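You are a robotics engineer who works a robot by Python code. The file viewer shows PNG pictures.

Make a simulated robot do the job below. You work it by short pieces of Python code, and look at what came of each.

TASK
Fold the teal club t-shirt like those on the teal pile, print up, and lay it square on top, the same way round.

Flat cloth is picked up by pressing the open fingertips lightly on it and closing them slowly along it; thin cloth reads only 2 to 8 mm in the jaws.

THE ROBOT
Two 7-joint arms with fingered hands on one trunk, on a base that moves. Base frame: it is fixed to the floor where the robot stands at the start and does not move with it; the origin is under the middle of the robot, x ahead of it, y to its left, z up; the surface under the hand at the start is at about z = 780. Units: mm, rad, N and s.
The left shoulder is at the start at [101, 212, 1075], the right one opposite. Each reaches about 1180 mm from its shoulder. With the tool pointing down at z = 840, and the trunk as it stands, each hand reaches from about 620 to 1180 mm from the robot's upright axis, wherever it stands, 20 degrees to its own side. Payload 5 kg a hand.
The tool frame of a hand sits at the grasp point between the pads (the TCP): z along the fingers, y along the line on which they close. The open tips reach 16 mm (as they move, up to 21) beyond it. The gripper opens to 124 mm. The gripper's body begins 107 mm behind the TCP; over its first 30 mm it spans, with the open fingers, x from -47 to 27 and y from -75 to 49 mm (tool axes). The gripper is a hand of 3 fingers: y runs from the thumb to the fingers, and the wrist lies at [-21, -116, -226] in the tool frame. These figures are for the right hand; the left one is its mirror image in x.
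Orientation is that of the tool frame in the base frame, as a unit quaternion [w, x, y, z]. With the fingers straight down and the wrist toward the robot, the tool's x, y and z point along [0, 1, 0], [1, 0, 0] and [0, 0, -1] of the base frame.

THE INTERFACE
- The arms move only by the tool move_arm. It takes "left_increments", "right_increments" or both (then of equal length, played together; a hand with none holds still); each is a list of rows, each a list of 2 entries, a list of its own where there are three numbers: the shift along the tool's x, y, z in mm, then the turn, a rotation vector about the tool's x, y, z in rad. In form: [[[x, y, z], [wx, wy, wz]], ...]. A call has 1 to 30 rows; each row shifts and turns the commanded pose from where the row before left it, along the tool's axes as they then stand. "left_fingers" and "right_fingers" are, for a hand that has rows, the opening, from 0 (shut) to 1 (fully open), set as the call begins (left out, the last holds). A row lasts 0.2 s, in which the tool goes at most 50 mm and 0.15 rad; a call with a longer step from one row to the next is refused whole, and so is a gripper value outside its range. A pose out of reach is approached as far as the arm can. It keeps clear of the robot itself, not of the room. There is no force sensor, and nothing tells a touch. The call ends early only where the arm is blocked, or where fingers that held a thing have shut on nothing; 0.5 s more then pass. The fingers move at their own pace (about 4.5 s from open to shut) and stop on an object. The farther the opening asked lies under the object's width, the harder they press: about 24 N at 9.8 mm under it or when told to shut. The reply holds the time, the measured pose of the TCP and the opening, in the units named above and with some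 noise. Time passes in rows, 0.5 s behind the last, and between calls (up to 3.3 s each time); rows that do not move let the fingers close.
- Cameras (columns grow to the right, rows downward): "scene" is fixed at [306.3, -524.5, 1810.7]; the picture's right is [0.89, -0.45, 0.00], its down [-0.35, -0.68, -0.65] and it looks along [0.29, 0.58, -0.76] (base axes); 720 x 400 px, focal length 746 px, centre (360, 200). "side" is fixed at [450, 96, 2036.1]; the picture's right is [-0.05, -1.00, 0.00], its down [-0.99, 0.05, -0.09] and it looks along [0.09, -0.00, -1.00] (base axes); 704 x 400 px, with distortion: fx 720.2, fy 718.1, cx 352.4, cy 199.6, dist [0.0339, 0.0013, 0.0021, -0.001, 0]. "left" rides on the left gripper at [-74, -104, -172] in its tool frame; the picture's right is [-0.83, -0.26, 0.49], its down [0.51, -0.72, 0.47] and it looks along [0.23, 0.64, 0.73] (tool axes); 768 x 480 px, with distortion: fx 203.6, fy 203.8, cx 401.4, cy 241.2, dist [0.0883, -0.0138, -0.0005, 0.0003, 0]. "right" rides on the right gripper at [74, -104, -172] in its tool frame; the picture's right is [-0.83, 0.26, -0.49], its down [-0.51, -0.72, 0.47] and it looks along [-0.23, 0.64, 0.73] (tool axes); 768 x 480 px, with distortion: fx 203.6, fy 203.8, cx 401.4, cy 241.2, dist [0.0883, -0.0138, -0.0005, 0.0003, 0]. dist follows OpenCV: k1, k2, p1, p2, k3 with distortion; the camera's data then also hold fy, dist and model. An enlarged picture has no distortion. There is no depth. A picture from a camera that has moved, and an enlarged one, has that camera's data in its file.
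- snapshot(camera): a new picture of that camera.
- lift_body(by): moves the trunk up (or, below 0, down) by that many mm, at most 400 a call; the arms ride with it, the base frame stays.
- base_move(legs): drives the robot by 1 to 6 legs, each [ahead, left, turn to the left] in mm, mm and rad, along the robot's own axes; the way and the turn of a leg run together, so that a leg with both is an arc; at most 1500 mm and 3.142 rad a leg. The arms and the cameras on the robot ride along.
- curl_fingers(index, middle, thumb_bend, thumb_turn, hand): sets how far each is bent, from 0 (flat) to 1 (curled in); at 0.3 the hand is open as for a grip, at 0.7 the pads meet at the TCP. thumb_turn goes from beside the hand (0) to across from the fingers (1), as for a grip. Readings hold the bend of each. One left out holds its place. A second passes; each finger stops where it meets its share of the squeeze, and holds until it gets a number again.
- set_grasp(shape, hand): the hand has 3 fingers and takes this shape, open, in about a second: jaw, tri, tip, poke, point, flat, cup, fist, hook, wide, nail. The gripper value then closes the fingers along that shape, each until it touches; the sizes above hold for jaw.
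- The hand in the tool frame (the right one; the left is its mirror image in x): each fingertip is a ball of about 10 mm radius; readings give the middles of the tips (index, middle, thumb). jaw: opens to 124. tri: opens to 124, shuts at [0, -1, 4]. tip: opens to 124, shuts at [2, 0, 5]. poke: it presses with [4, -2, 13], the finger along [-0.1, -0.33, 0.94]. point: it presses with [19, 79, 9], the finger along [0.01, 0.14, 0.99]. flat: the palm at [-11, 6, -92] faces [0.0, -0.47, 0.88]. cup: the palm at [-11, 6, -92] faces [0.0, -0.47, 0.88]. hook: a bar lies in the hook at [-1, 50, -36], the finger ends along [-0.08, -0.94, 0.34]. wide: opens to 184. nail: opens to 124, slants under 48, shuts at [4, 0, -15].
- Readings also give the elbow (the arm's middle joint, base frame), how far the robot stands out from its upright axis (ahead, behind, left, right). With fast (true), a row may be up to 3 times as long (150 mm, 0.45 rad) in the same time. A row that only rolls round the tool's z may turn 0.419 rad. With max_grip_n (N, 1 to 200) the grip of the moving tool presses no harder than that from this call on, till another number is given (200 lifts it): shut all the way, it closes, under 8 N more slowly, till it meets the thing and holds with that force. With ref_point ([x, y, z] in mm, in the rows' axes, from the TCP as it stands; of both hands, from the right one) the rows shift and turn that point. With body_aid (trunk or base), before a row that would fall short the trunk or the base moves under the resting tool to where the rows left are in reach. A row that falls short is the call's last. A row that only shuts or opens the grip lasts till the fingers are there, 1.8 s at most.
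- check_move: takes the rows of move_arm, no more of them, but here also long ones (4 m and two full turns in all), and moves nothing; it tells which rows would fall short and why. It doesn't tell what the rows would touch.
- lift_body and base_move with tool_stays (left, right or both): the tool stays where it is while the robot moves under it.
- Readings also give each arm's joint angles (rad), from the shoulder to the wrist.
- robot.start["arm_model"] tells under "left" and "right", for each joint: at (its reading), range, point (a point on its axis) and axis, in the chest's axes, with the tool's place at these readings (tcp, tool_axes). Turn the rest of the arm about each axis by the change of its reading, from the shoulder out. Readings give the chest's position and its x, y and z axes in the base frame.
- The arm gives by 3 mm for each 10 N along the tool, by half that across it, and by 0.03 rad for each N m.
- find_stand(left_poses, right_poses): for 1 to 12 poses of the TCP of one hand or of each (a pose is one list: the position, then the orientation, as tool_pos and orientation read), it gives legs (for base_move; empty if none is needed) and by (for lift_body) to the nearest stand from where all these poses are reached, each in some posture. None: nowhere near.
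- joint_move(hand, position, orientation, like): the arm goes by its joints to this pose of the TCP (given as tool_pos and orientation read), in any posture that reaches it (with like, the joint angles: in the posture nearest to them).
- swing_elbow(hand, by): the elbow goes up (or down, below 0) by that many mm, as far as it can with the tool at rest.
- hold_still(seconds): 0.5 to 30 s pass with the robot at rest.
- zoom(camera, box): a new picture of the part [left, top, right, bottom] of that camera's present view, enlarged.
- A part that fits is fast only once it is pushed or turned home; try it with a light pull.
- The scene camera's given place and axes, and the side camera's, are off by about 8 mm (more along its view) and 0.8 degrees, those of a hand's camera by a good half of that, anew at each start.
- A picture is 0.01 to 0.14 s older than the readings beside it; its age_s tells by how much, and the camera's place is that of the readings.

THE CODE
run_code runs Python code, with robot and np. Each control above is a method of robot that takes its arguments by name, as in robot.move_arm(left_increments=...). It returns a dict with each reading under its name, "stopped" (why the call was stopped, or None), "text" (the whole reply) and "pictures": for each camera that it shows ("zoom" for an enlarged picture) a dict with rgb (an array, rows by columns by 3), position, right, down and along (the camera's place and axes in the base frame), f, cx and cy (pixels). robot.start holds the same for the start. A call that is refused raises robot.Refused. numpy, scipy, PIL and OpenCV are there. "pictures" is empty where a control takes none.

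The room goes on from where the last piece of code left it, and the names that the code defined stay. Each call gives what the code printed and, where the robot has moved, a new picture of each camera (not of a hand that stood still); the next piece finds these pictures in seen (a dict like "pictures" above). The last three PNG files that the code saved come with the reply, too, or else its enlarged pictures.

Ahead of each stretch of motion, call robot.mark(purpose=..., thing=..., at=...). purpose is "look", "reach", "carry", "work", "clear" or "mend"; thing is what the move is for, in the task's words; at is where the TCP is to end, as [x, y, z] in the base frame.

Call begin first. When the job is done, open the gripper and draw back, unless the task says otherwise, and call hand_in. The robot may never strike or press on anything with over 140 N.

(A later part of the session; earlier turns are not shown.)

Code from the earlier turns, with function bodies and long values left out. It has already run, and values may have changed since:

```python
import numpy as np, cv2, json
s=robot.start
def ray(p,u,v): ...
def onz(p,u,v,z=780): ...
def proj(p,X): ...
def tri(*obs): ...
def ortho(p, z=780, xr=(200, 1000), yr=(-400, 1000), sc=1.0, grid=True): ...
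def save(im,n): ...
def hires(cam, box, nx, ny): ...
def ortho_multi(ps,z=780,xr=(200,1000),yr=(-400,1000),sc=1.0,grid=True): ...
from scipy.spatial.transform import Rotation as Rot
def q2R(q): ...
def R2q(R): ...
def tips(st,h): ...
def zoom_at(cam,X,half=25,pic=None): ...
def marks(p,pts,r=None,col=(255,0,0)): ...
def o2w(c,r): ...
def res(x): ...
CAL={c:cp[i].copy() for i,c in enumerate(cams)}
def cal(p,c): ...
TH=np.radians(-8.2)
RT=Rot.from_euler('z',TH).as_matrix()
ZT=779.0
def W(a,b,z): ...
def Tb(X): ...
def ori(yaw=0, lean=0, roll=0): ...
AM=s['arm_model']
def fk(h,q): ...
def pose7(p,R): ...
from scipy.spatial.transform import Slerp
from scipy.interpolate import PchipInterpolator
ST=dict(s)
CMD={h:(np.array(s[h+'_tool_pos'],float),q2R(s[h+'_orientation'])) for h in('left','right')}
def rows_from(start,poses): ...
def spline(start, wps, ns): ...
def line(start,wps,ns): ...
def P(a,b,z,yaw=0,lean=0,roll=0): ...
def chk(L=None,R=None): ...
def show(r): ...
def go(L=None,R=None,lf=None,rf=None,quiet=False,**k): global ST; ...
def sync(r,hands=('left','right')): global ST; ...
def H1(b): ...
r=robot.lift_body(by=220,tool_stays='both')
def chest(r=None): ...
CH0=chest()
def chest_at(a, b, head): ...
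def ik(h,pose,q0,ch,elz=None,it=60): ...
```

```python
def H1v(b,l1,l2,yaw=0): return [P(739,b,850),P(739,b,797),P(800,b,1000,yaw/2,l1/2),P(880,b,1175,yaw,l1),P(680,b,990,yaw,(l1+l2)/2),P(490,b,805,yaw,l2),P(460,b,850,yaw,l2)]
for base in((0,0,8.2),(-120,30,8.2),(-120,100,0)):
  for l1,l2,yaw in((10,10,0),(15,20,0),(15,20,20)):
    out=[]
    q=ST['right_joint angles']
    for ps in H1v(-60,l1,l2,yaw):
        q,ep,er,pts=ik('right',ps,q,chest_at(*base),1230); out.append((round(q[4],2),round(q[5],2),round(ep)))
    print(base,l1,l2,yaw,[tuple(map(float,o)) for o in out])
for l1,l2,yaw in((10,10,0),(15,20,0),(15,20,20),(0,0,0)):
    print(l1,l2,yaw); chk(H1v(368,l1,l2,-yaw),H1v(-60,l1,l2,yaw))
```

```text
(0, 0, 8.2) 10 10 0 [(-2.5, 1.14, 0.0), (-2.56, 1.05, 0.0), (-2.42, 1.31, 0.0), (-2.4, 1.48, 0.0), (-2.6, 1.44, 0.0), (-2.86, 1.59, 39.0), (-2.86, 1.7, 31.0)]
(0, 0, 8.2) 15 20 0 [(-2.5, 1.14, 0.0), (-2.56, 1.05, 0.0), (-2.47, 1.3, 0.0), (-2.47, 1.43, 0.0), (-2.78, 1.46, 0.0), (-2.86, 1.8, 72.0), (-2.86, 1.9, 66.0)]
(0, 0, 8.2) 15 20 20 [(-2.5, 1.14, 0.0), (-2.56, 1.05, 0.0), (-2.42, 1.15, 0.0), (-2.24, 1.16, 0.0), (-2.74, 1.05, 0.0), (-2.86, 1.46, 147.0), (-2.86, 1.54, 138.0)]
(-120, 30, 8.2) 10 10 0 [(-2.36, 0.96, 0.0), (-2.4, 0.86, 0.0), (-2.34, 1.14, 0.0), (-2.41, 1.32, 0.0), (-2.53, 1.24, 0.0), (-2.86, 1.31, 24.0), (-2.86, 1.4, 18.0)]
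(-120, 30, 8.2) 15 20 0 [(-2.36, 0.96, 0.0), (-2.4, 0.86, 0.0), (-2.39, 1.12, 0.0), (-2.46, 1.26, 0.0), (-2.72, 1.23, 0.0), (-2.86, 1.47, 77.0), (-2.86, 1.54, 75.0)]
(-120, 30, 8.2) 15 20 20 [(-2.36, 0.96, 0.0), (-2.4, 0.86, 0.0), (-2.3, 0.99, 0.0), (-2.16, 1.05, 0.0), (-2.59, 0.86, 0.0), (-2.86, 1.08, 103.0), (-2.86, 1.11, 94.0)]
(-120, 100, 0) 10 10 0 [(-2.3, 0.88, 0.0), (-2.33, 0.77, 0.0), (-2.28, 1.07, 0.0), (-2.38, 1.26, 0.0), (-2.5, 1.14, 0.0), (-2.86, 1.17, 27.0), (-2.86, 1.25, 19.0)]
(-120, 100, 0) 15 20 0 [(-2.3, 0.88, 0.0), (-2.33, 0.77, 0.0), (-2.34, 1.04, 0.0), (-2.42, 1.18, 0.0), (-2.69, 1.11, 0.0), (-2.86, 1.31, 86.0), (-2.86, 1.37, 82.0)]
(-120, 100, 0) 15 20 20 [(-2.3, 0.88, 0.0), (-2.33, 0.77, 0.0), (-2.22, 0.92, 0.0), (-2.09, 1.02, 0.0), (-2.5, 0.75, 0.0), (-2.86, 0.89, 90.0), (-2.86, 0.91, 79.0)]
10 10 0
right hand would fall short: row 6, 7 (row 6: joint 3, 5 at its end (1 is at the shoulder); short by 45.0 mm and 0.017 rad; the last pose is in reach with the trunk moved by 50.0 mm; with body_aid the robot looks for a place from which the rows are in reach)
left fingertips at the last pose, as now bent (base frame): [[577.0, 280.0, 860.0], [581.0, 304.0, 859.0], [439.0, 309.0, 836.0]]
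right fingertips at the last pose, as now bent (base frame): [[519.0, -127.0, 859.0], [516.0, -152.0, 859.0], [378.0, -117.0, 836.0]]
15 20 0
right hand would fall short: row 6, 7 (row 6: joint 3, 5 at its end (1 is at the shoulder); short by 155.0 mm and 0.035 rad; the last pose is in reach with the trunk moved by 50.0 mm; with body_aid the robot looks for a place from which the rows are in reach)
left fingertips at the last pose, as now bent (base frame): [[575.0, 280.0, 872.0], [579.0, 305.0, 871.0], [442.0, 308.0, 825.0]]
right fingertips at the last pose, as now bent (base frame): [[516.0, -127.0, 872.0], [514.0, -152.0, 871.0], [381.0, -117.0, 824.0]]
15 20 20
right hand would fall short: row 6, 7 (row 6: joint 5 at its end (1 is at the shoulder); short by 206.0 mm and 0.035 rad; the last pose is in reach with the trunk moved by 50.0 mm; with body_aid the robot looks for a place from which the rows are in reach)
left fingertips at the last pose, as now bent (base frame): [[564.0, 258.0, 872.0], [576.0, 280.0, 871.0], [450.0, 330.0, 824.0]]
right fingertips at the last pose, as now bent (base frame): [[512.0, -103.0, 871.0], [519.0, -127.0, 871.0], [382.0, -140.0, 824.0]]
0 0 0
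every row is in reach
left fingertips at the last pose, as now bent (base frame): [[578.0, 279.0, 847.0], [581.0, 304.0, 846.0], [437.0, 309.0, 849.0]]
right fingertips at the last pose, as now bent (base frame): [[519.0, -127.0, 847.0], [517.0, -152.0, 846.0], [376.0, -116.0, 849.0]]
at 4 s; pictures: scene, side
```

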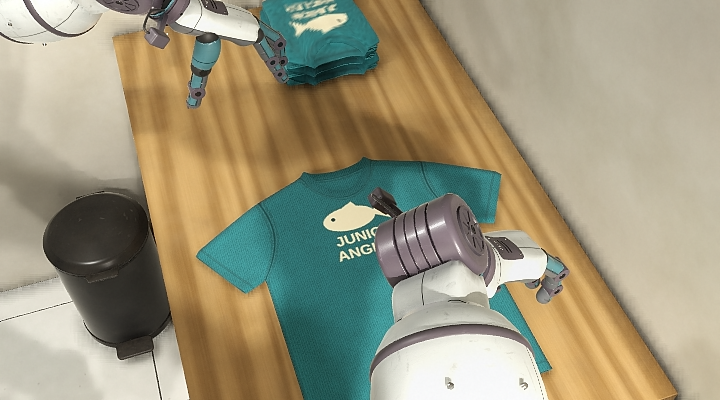

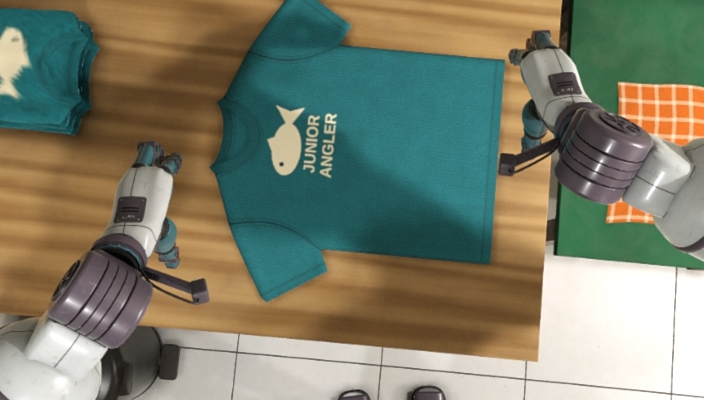

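```python
robot.mark(purpose='reach',thing='teal club t-shirt',at=[float(v) for v in W(739,356,812)])
L=spline(CMD['left'],[P(700,365,900),P(739,356,812)],[8,5])
R=spline(CMD['right'],[P(730,-56,890),P(739,-54,812)],[8,5])
r=go(L,R,lf=0.45,rf=0.45)
```

```text
left tcp [739.8 355.2 813.1] err [ 0.8 -0.8  1.1] [0. 0. 0.] w 55.9 elb [210. 514. 964.] 
   tips [[-8.0, 36.4, 5.0], [14.8, 37.8, 4.4], [1.0, -38.9, 2.9]] bend [0.52, 0.52, 0.51, 1.0] q [0.902, 0.632, -0.557, 1.676, 0.555, -1.197, 0.396]
right tcp [740.  -54.2 813.6] err [ 1.  -0.2  1.6] [-0.   -0.01 -0.01] w 56.2 elb [ 448. -471. 1130.] 
   tips [[7.9, 37.5, 5.0], [-14.9, 38.1, 4.9], [0.1, -38.7, 3.0]] bend [0.52, 0.52, 0.51, 1.0] q [1.473, 0.801, -1.513, 1.861, -2.628, 1.225, -1.744]
t 6.9 stopped None base [0.8, 3.8, 0.001] chest [38.3, -0.0, 1301.4] [0.9279, -0.0001, -0.3727] out [870.0, 260.0, 580.0, 610.0]
at 7 s; pictures: scene, right, left, side
```

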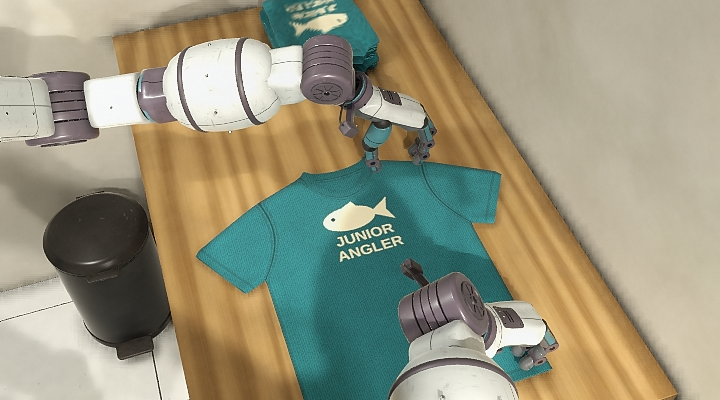

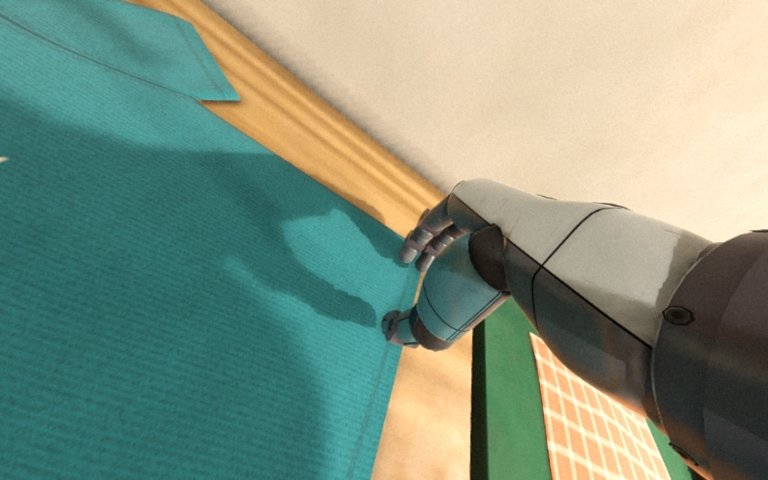

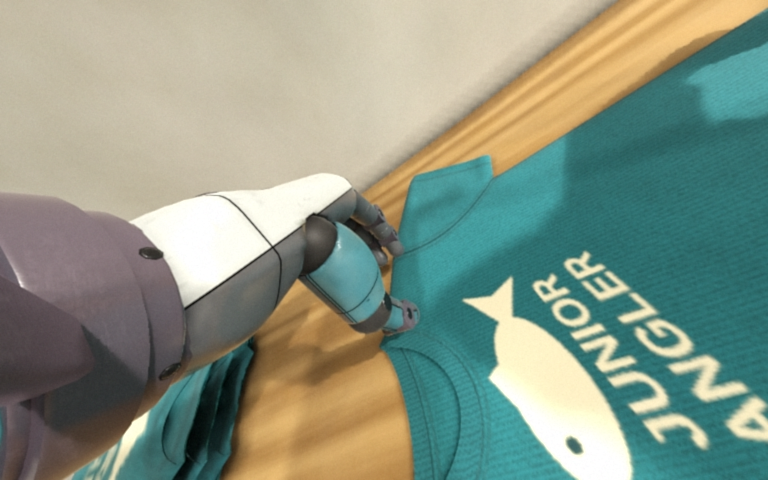

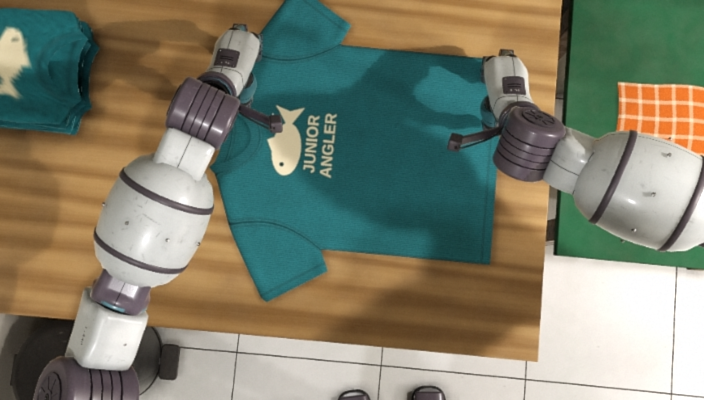

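```python
def zc_(cam,X,half):
    p=cal(seen[cam],cam) if cam in seen else cal(robot.snapshot(camera=cam)['pictures'][cam],cam)
    return cal(zoom_at(cam,X,half,p),cam)
def fit(im,w=720,h=420):
    o=np.zeros((h,w,3),np.uint8); s_=min(w/im.shape[1],h/im.shape[0]); t=cv2.resize(im,None,fx=s_,fy=s_,interpolation=cv2.INTER_AREA)[:h,:w]; o[:t.shape[0],:t.shape[1]]=t; return o
def tipview(r=None,mark=True,hs=36,hh=80,name='a.png'):
    r=r or ST; rows=[]; out={}
    for h in('left','right'):
        T=tips(r,h); c=np.array(r[h+'_tool_pos'])-[0,0,10]
        a=zc_('scene',c,hs); b=zc_(h,c,hh); out[h]=(a,b)
        G=[np.r_[t[:2],ZT+3] for t in T]
        if mark:
            ia=marks(a,T); ib=marks(b,T)
            ia=marks(dict(a,rgb=ia),G,2,(255,255,0)); ib=marks(dict(b,rgb=ib),G,2,(255,255,0))
        else: ia,ib=a['rgb'],b['rgb']
        rows.append(np.hstack([fit(ia),fit(ib)]))
    save(np.vstack(rows),name); return out
tv=tipview()
```

```text
at 7 s; pictures: a.png
```

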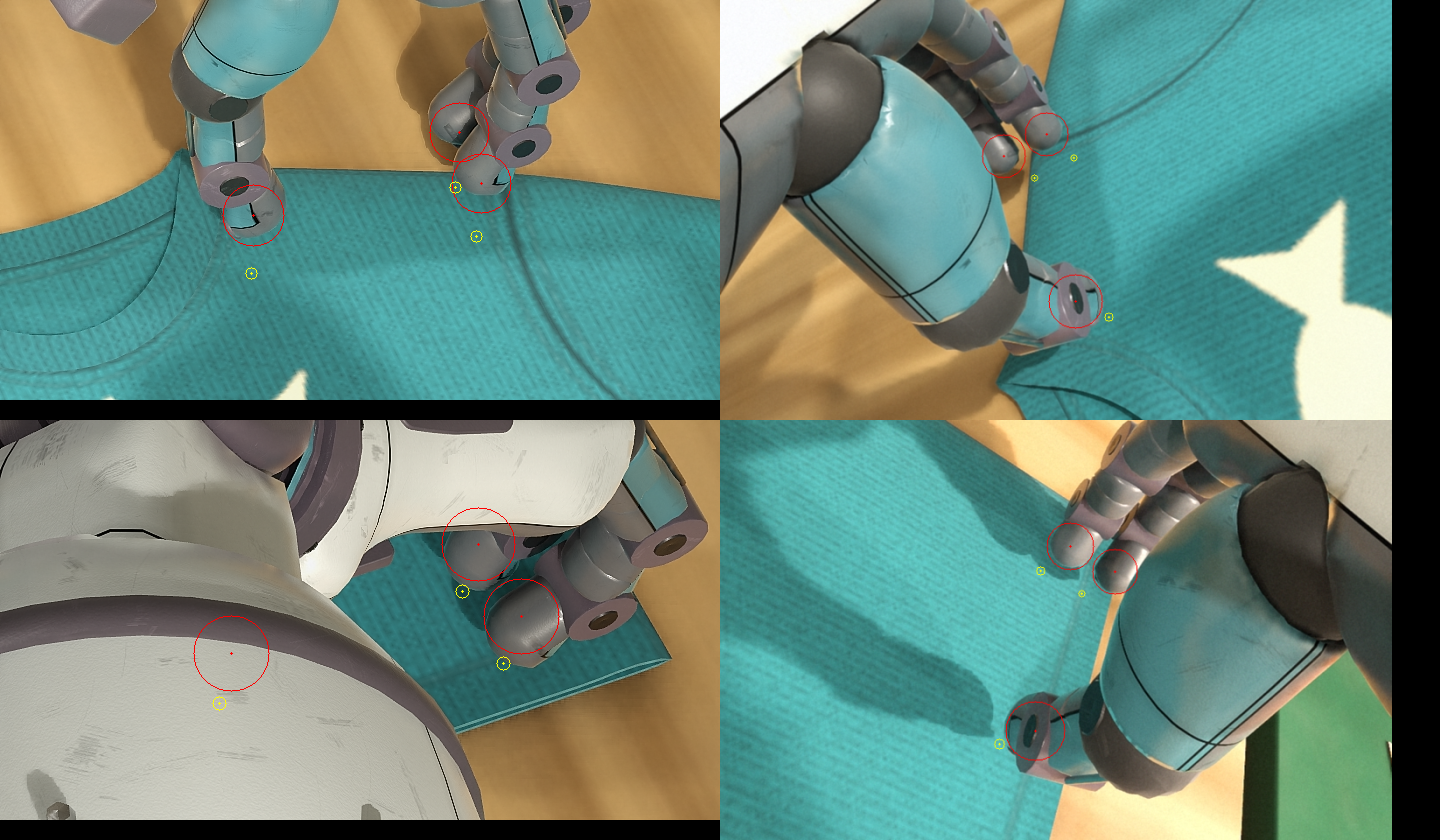

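```python
robot.mark(purpose='reach',thing='teal club t-shirt',at=[float(v) for v in W(739,355,794)])
L=line(CMD['left'],[P(738,355,800,0,1.5),P(738,355,794,0,1.5)],[2,2])
R=line(CMD['right'],[P(738,-56,800,0,1.5),P(738,-56,794,0,1.5)],[2,2])
r=go(L,R)
seen=r['pictures']; tv=tipview()
```

```text
left tcp [739.6 354.7 795.9] err [ 1.6 -0.3  1.9] [0. 0. 0.] w 55.9 elb [201. 511. 957.] 
   tips [[-8.0, 36.4, 5.0], [14.8, 37.8, 4.4], [1.0, -38.9, 2.9]] bend [0.52, 0.52, 0.51, 1.0] q [0.874, 0.627, -0.557, 1.665, 0.527, -1.143, 0.398]
right tcp [738.9 -55.4 800.7] err [0.9 0.6 6.7] [ 0.01 -0.   -0.  ] w 55.9 elb [ 445. -471. 1123.] 
   tips [[7.9, 37.5, 5.0], [-14.9, 38.1, 4.9], [0.1, -38.7, 3.0]] bend [0.52, 0.52, 0.51, 1.0] q [1.452, 0.799, -1.518, 1.854, -2.667, 1.208, -1.726]
t 8.7 stopped None base [0.8, 3.8, 0.001] chest [37.5, 0.1, 1301.6] [0.9282, -0.0001, -0.3722] out [870.0, 260.0, 580.0, 610.0]
at 9 s; pictures: scene, right, left, side, a.png
```

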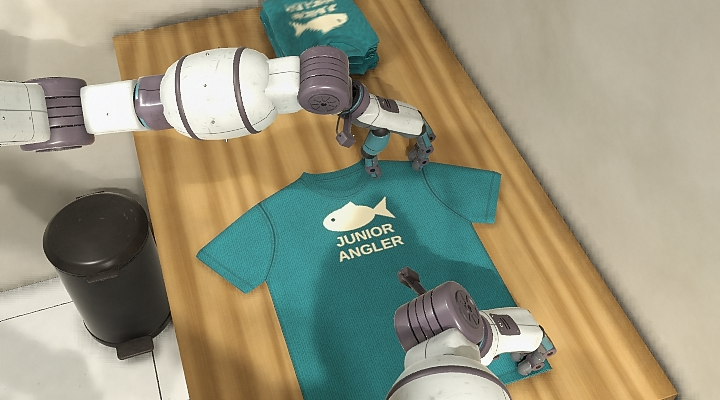

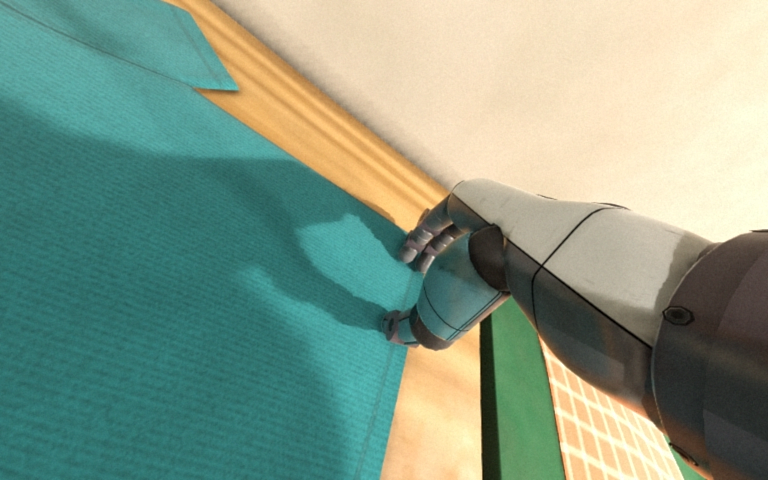

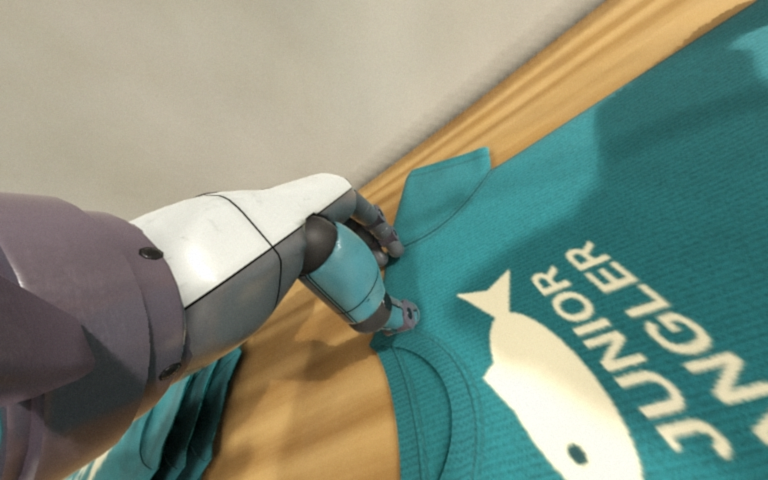

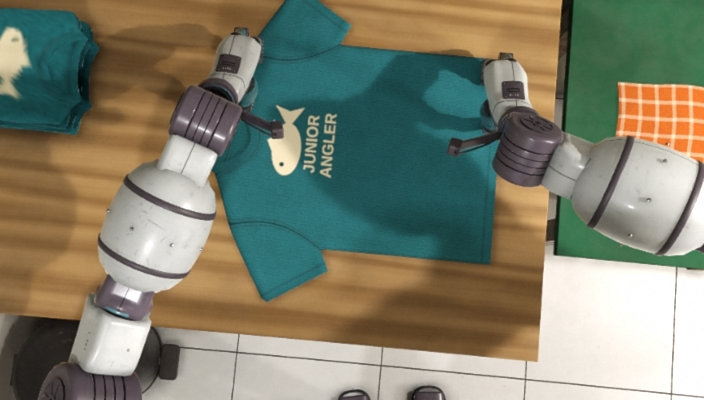

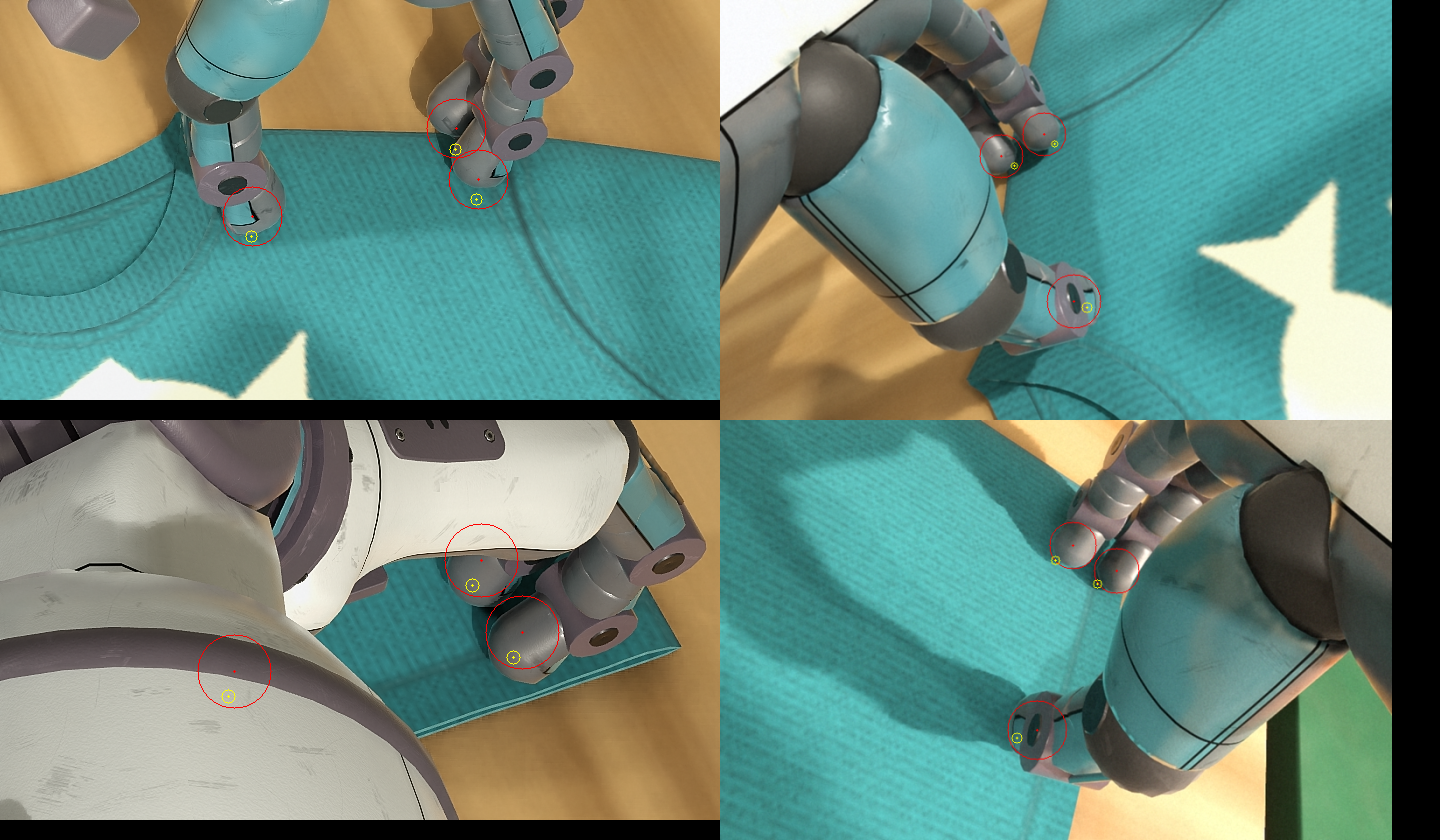

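```python
L=[P(738,355,790.5,0,1.5)]; R=[P(738,-56,796,0,1.5)]
r=go(L,R)
```

```text
left tcp [739.4 354.5 792.9] err [ 1.4 -0.5  2.4] [0. 0. 0.] w 55.9 elb [200. 510. 956.] 
   tips [[-8.0, 36.4, 5.0], [14.8, 37.8, 4.4], [0.7, -39.0, 3.2]] bend [0.52, 0.52, 0.51, 1.0] q [0.871, 0.625, -0.557, 1.662, 0.525, -1.138, 0.398]
right tcp [739.  -56.2 801.3] err [ 1.  -0.2  5.3] [ 0.01 -0.   -0.  ] w 55.4 elb [ 444. -471. 1124.] 
   tips [[7.9, 37.5, 5.0], [-14.9, 38.1, 4.9], [-0.3, -38.2, 4.5]] bend [0.52, 0.52, 0.53, 1.0] q [1.452, 0.801, -1.518, 1.855, -2.667, 1.208, -1.726]
t 9.4 stopped None base [0.8, 3.8, 0.001] chest [37.5, 0.1, 1301.6] [0.9281, -0.0001, -0.3722] out [870.0, 260.0, 580.0, 610.0]
at 9 s; pictures: scene, side
```

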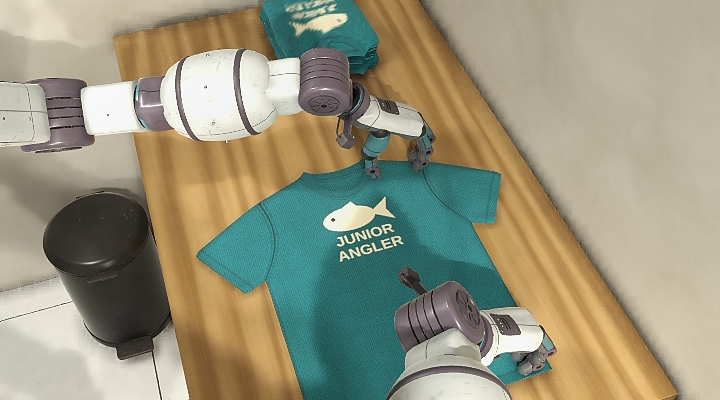

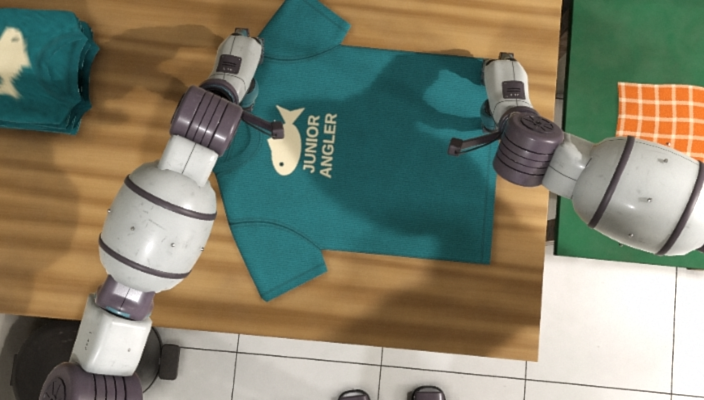

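```python
robot.mark(purpose='reach',thing='teal club t-shirt',at=[float(v) for v in W(739,355,792)])
L=[P(738,355,788.5,0,1.5)]*12; R=[P(738,-56,797,0,1.5)]*12
r=go(L,R,lf=0,rf=0)
seen=r['pictures']; tv=tipview(mark=False)
```

```text
left tcp [739.3 354.  792.7] err [ 1.3 -1.   4.2] [0. 0. 0.] w 0.0 elb [200. 510. 956.] 
   tips [[-10.2, 3.2, 4.7], [14.5, 3.0, 4.0], [0.8, -15.5, 5.0]] bend [0.7, 0.71, 0.7, 1.0] q [0.873, 0.623, -0.559, 1.662, 0.525, -1.14, 0.398]
right tcp [738.4 -55.1 800.8] err [0.4 0.9 3.8] [-0. -0. -0.] w 0.0 elb [ 444. -472. 1123.] 
   tips [[6.2, 1.8, 5.1], [-14.5, 4.4, 4.1], [-0.4, -12.1, 3.0]] bend [0.71, 0.71, 0.69, 1.0] q [1.45, 0.801, -1.52, 1.857, -2.679, 1.208, -1.719]
t 12.3 stopped None base [0.7, 3.8, 0.001] chest [37.2, 0.1, 1301.6] [0.9282, 0.0, -0.372] out [840.0, 260.0, 580.0, 610.0]
at 16 s; pictures: scene, right, left, side, a.png
```

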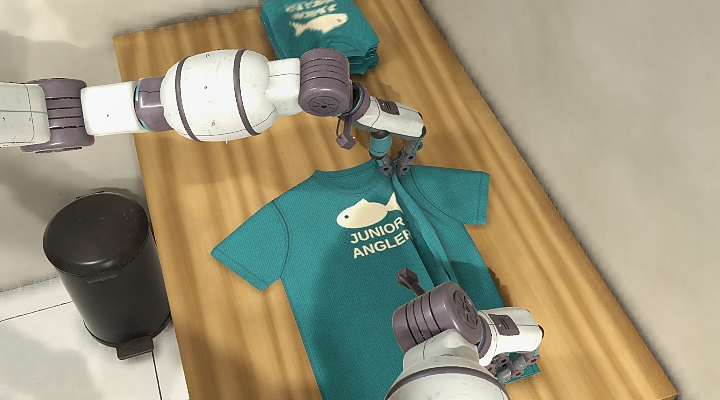

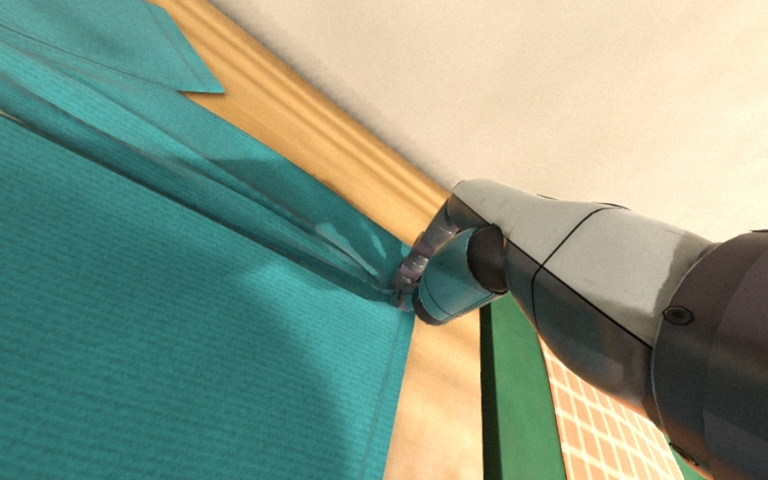

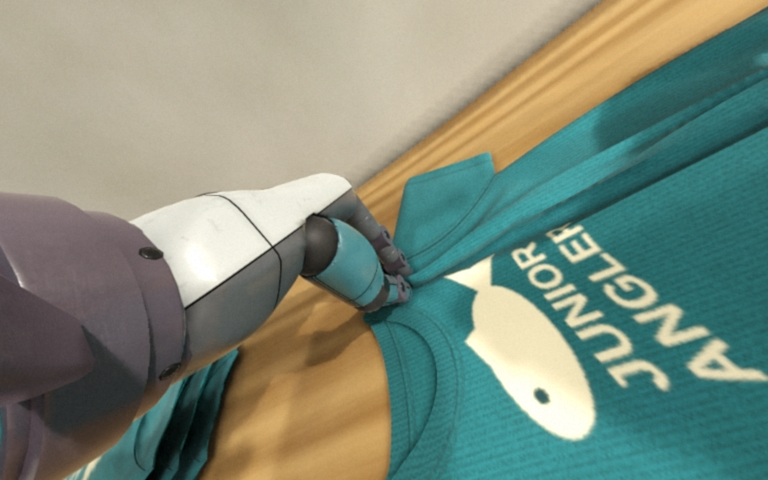

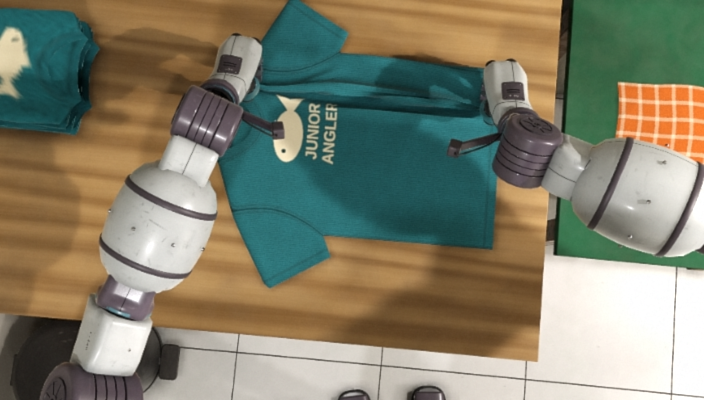

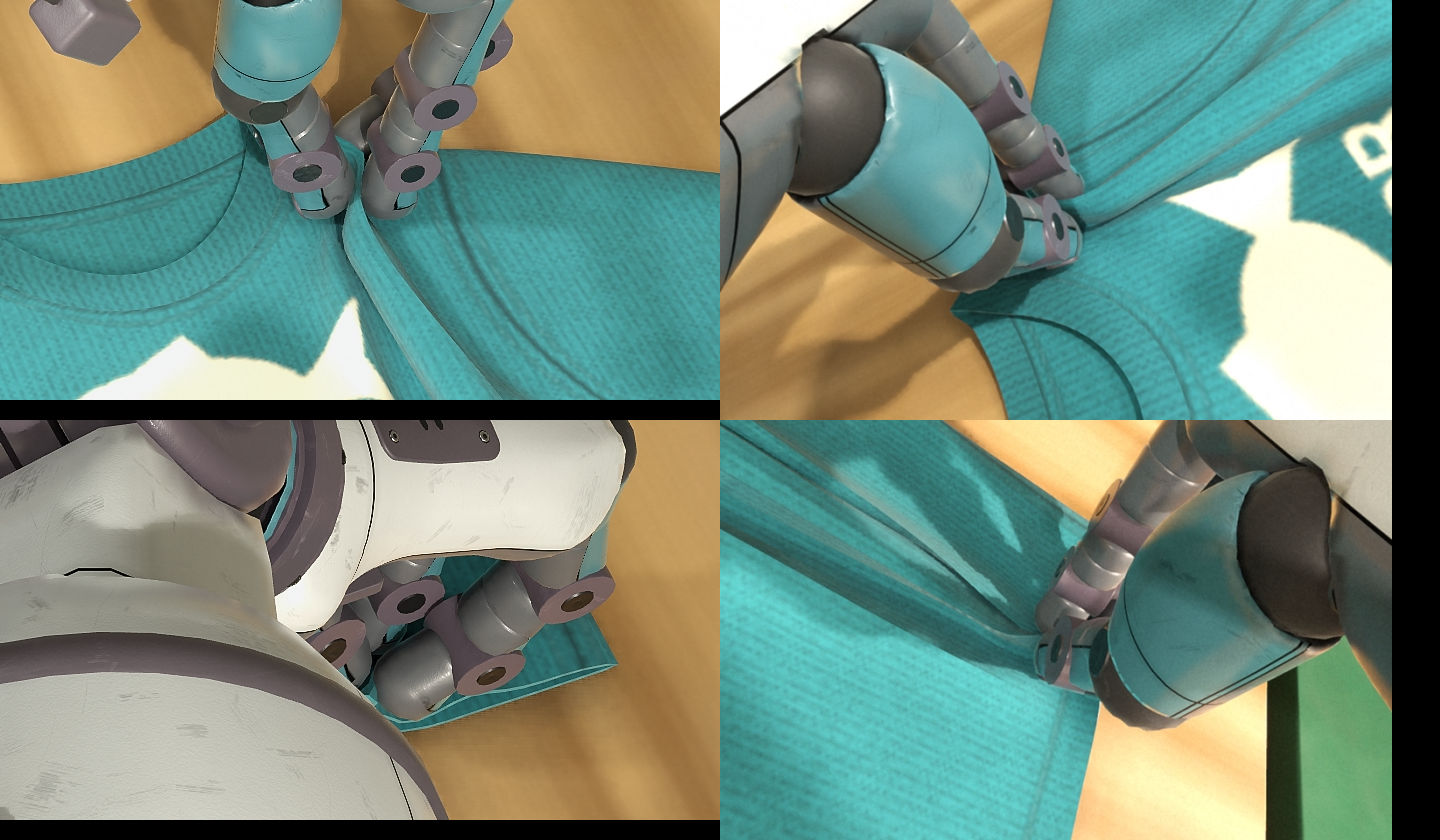

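```python
robot.mark(purpose='work',thing='teal club t-shirt',at=[float(v) for v in W(760,355,900)])
L=spline(CMD['left'],[P(740,356,815,0,1.5),P(760,356,900,0,4)],[3,5])
R=spline(CMD['right'],[P(740,-57,823,0,1.5),P(760,-57,908,0,4)],[3,5])
r=go(L,R)
seen=r['pictures']; tv=tipview(mark=False,hs=60,hh=120)
```

```text
left tcp [760.3 355.2 901.1] err [ 0.3 -0.8  1.1] [ 0. -0. -0.] w 0.0 elb [232. 523. 987.] 
   tips [[-8.0, 3.9, 4.8], [13.8, 3.1, 4.0], [0.9, -13.9, 4.0]] bend [0.7, 0.71, 0.69, 1.0] q [0.983, 0.646, -0.527, 1.74, 0.585, -1.264, 0.41]
right tcp [760.4 -57.2 909.5] err [ 0.4 -0.2  1.5] [-0.   -0.01 -0.01] w 0.0 elb [ 454. -482. 1167.] 
   tips [[6.4, 2.7, 4.0], [-14.5, 4.4, 4.1], [-0.4, -12.1, 3.0]] bend [0.71, 0.71, 0.69, 1.0] q [1.566, 0.834, -1.454, 1.937, -2.578, 1.306, -1.785]
t 18.6 stopped None base [0.8, 3.8, 0.001] chest [38.1, 0.1, 1301.6] [0.928, 0.0, -0.3727] out [860.0, 260.0, 580.0, 620.0]
at 19 s; pictures: scene, right, left, side, a.png
```

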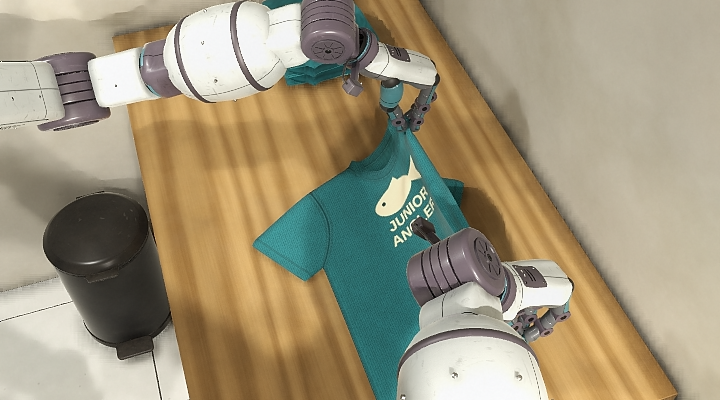

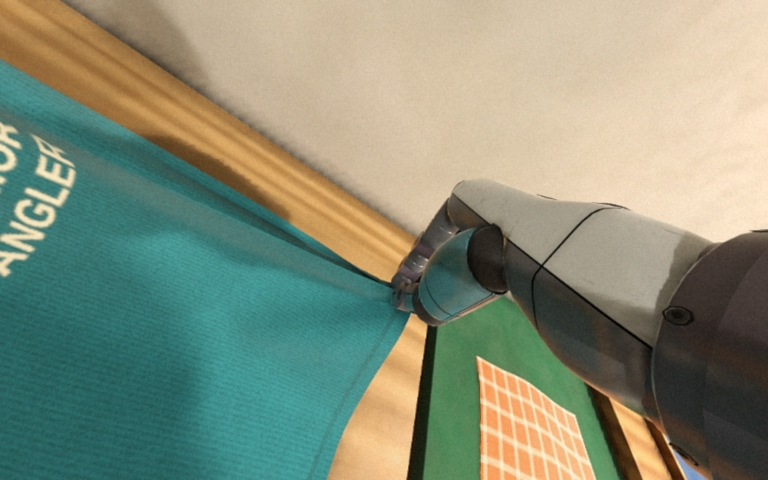

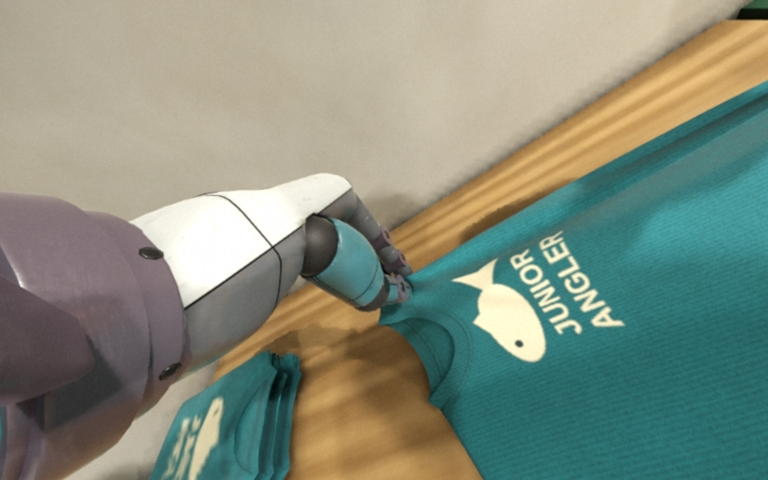

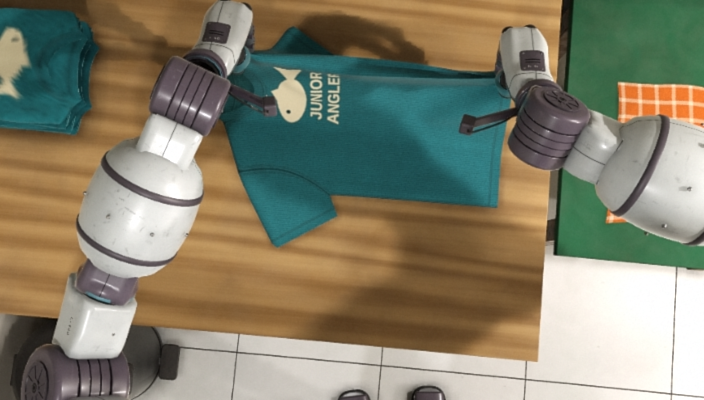

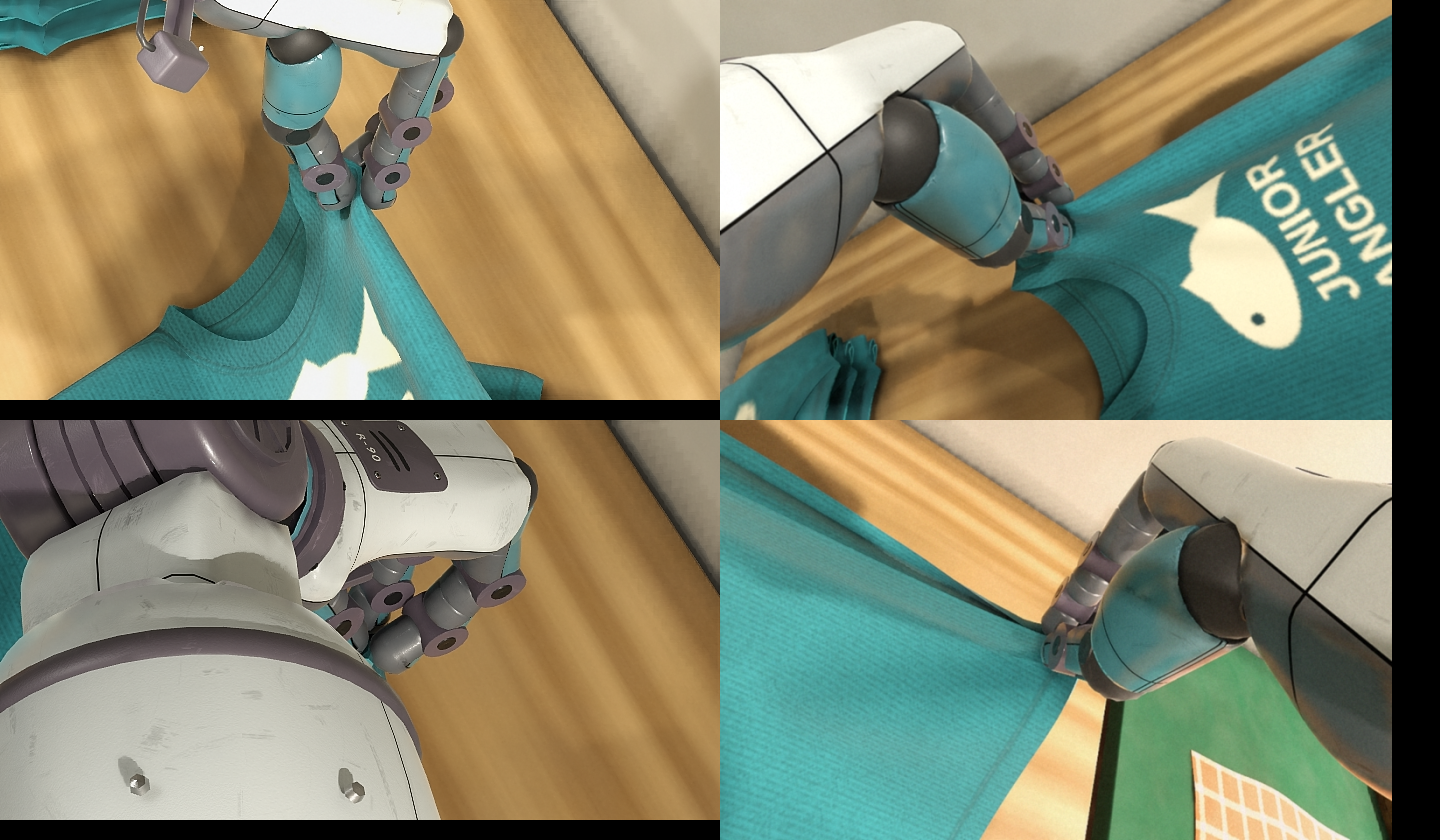

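```python
robot.mark(purpose='work',thing='teal club t-shirt',at=[float(v) for v in W(868,356,1172)])
L=spline(CMD['left'],[P(830,356,1050,0,8),P(868,356,1172,0,10)],[7,7])
R=spline(CMD['right'],[P(830,-58,1058,0,8),P(868,-58,1178,0,10)],[7,7])
chk(L,R)
r=go(L,R)
```

```text
every row is in reach
left fingertips at the last pose, as now bent (base frame): [[914.0, 219.0, 1170.0], [916.0, 241.0, 1170.0], [897.0, 231.0, 1167.0]]
right fingertips at the last pose, as now bent (base frame): [[854.0, -175.0, 1177.0], [853.0, -196.0, 1177.0], [839.0, -180.0, 1175.0]]
left tcp [ 868.1  354.5 1173.5] err [ 0.1 -1.5  1.5] [-0. -0.  0.] w 0.0 elb [ 376.  493. 1115.] 
   tips [[-8.0, 3.9, 4.8], [13.8, 3.1, 4.0], [0.9, -13.9, 4.0]] bend [0.7, 0.71, 0.69, 1.0] q [1.443, 0.52, -0.515, 1.536, 0.668, -1.473, 0.318]
right tcp [ 867.2  -57.2 1180.2] err [-0.8  0.8  2.2] [-0.   -0.   -0.01] w 0.0 elb [ 495. -451. 1282.] 
   tips [[6.4, 2.7, 4.0], [-14.8, 3.6, 5.3], [-0.4, -12.1, 3.0]] bend [0.71, 0.71, 0.69, 1.0] q [1.892, 0.763, -1.306, 1.751, -2.309, 1.415, -2.051]
t 22.1 stopped None base [0.7, 3.8, 0.001] chest [37.7, -0.0, 1301.8] [0.9282, 0.0, -0.3721] out [960.0, 260.0, 530.0, 600.0]
at 22 s; pictures: scene, right, left, side
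```

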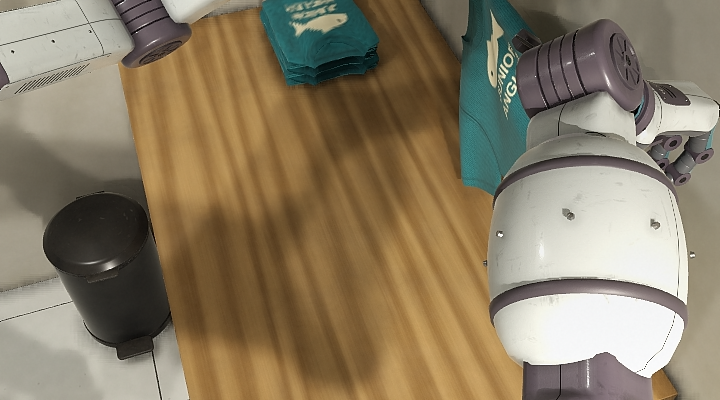

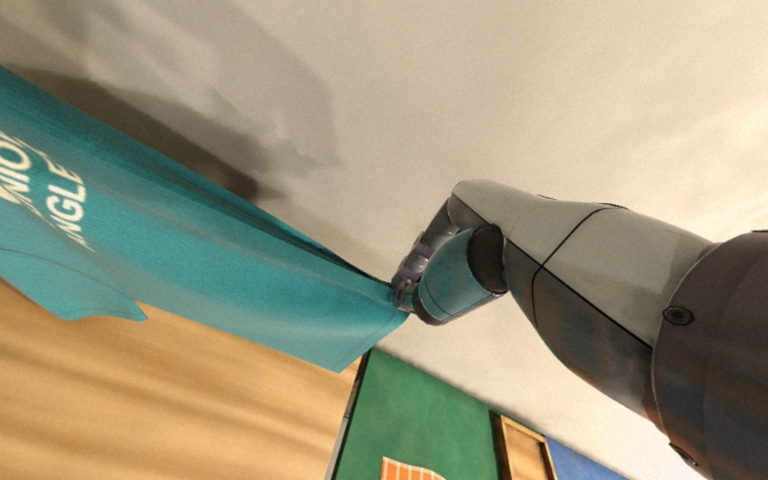

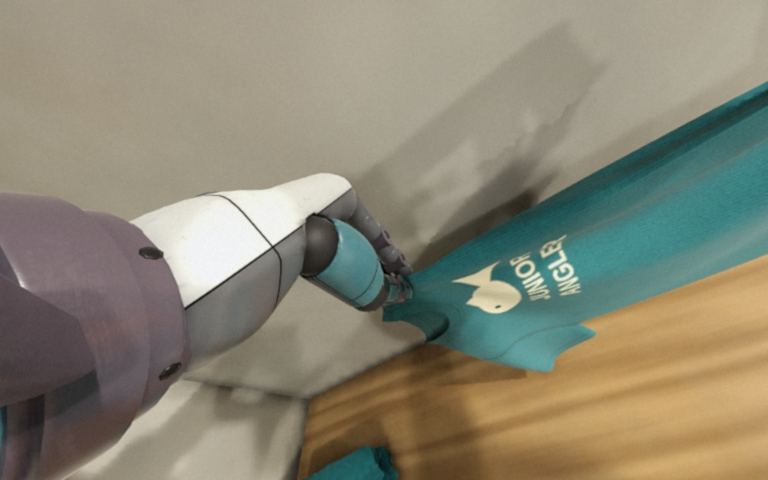

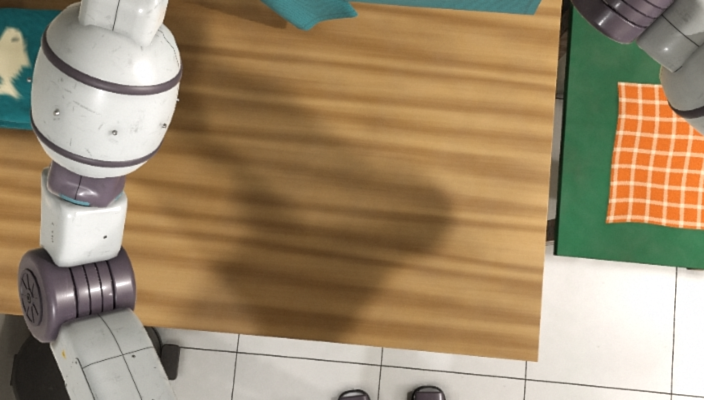

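```python
S={c:cal(seen[c],c) for c in seen if c in CAL}
for nm,o in dict(tip=[('side',305,29),('left',551,371),('right',66,320)],inner=[('side',357,15),('left',597,334),('right',148,318)],hem=[('side',533,13),('right',338,372)],N1=[('left',427,342),('scene',463,37)]).items():
    X,e=tri(*[(S[c],u,v) for c,u,v in o]); print(nm,Tb(X),e)
a=robot.zoom(camera='left',box=[380,240,640,400]); b=robot.zoom(camera='scene',box=[420,0,660,220]); c=robot.zoom(camera='side',box=[220,0,560,100])
```

```text
tip [830.69 268.95 822.58] [array([1.3, 0.7]), array([-2.1, -1.4]), array([-2.6,  0.9])]
inner [845.09 182.48 879.1 ] [array([ 0.4, -0.3]), array([-3. , -2.7]), array([-4. ,  3.3])]
hem [854.81 -92.57 927.93] [array([-0.8,  0.3]), array([ 0.8, -0.1])]
N1 [ 862.93  398.45 1028.81] [array([-0. , -0.1]), array([-0.,  0.])]
at 23 s; pictures: 107_zoom.png, 108_zoom.png, 109_zoom.png
```

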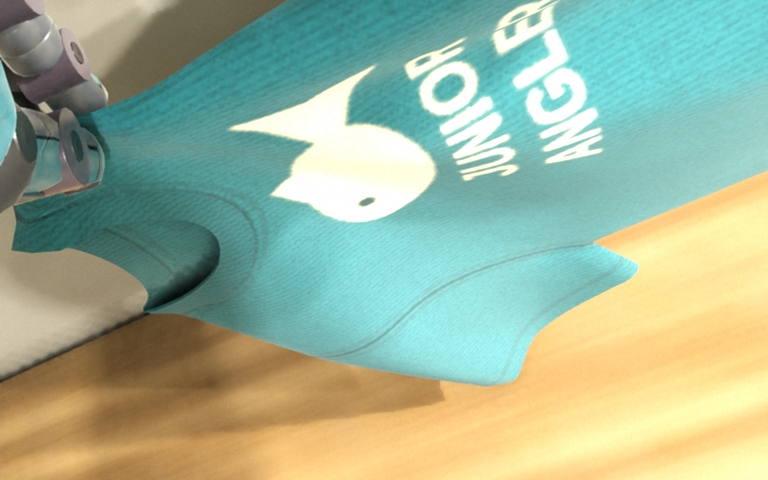

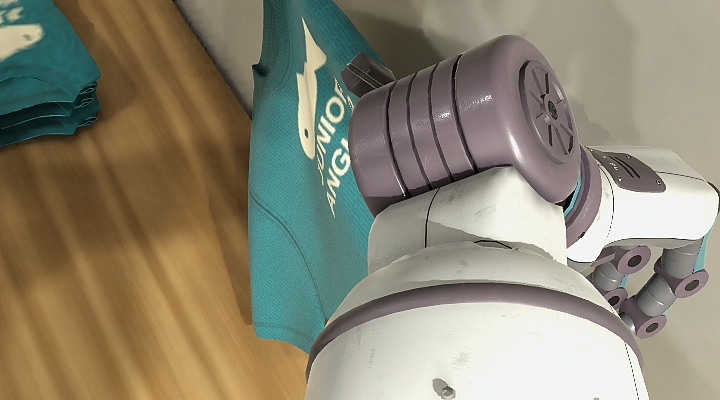

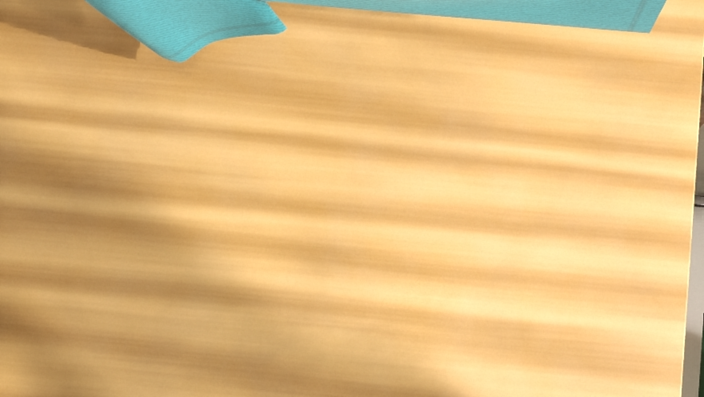

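```python
robot.mark(purpose='work',thing='teal club t-shirt',at=[float(v) for v in W(590,356,895)])
def lay(b,dz): return [P(862,b,1126+dz,0,9),P(800,b,1092+dz,0,7),P(590,b,895+dz,0,0)]
L=spline(CMD['left'],lay(356,0),[3,4,13]); R=spline(CMD['right'],lay(-58,6),[3,4,13])
chk(L+[P(480,356,800)],R+[P(480,-58,806)])
r=go(L,R)
```

```text
every row is in reach
left fingertips at the last pose, as now bent (base frame): [[530.0, 276.0, 796.0], [532.0, 297.0, 797.0], [513.0, 287.0, 797.0]]
right fingertips at the last pose, as now bent (base frame): [[470.0, -122.0, 803.0], [469.0, -143.0, 802.0], [456.0, -127.0, 804.0]]
left tcp [590.4 356.6 895.9] err [0.4 0.6 0.9] [-0.  0.  0.] w 0.0 elb [102. 584. 994.] 
   tips [[-8.0, 3.9, 4.8], [13.8, 3.1, 4.0], [0.9, -13.9, 4.0]] bend [0.7, 0.71, 0.69, 1.0] q [0.681, 0.853, -0.403, 2.136, 0.623, -1.351, 0.552]
right tcp [590.2 -58.2 902.9] err [ 0.2 -0.2  1.9] [-0.01 -0.01 -0.  ] w 0.0 elb [ 420. -517. 1159.] 
   tips [[6.4, 2.7, 4.0], [-15.8, 3.6, 4.1], [-0.4, -12.1, 3.0]] bend [0.71, 0.71, 0.69, 1.0] q [1.499, 0.925, -1.508, 2.306, -2.623, 1.515, -1.588]
t 27.6 stopped None base [0.7, 3.8, 0.001] chest [37.5, 0.3, 1302.7] [0.9289, -0.0002, -0.3703] out [700.0, 260.0, 660.0, 650.0]
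at 28 s; pictures: scene, right, left, side
```

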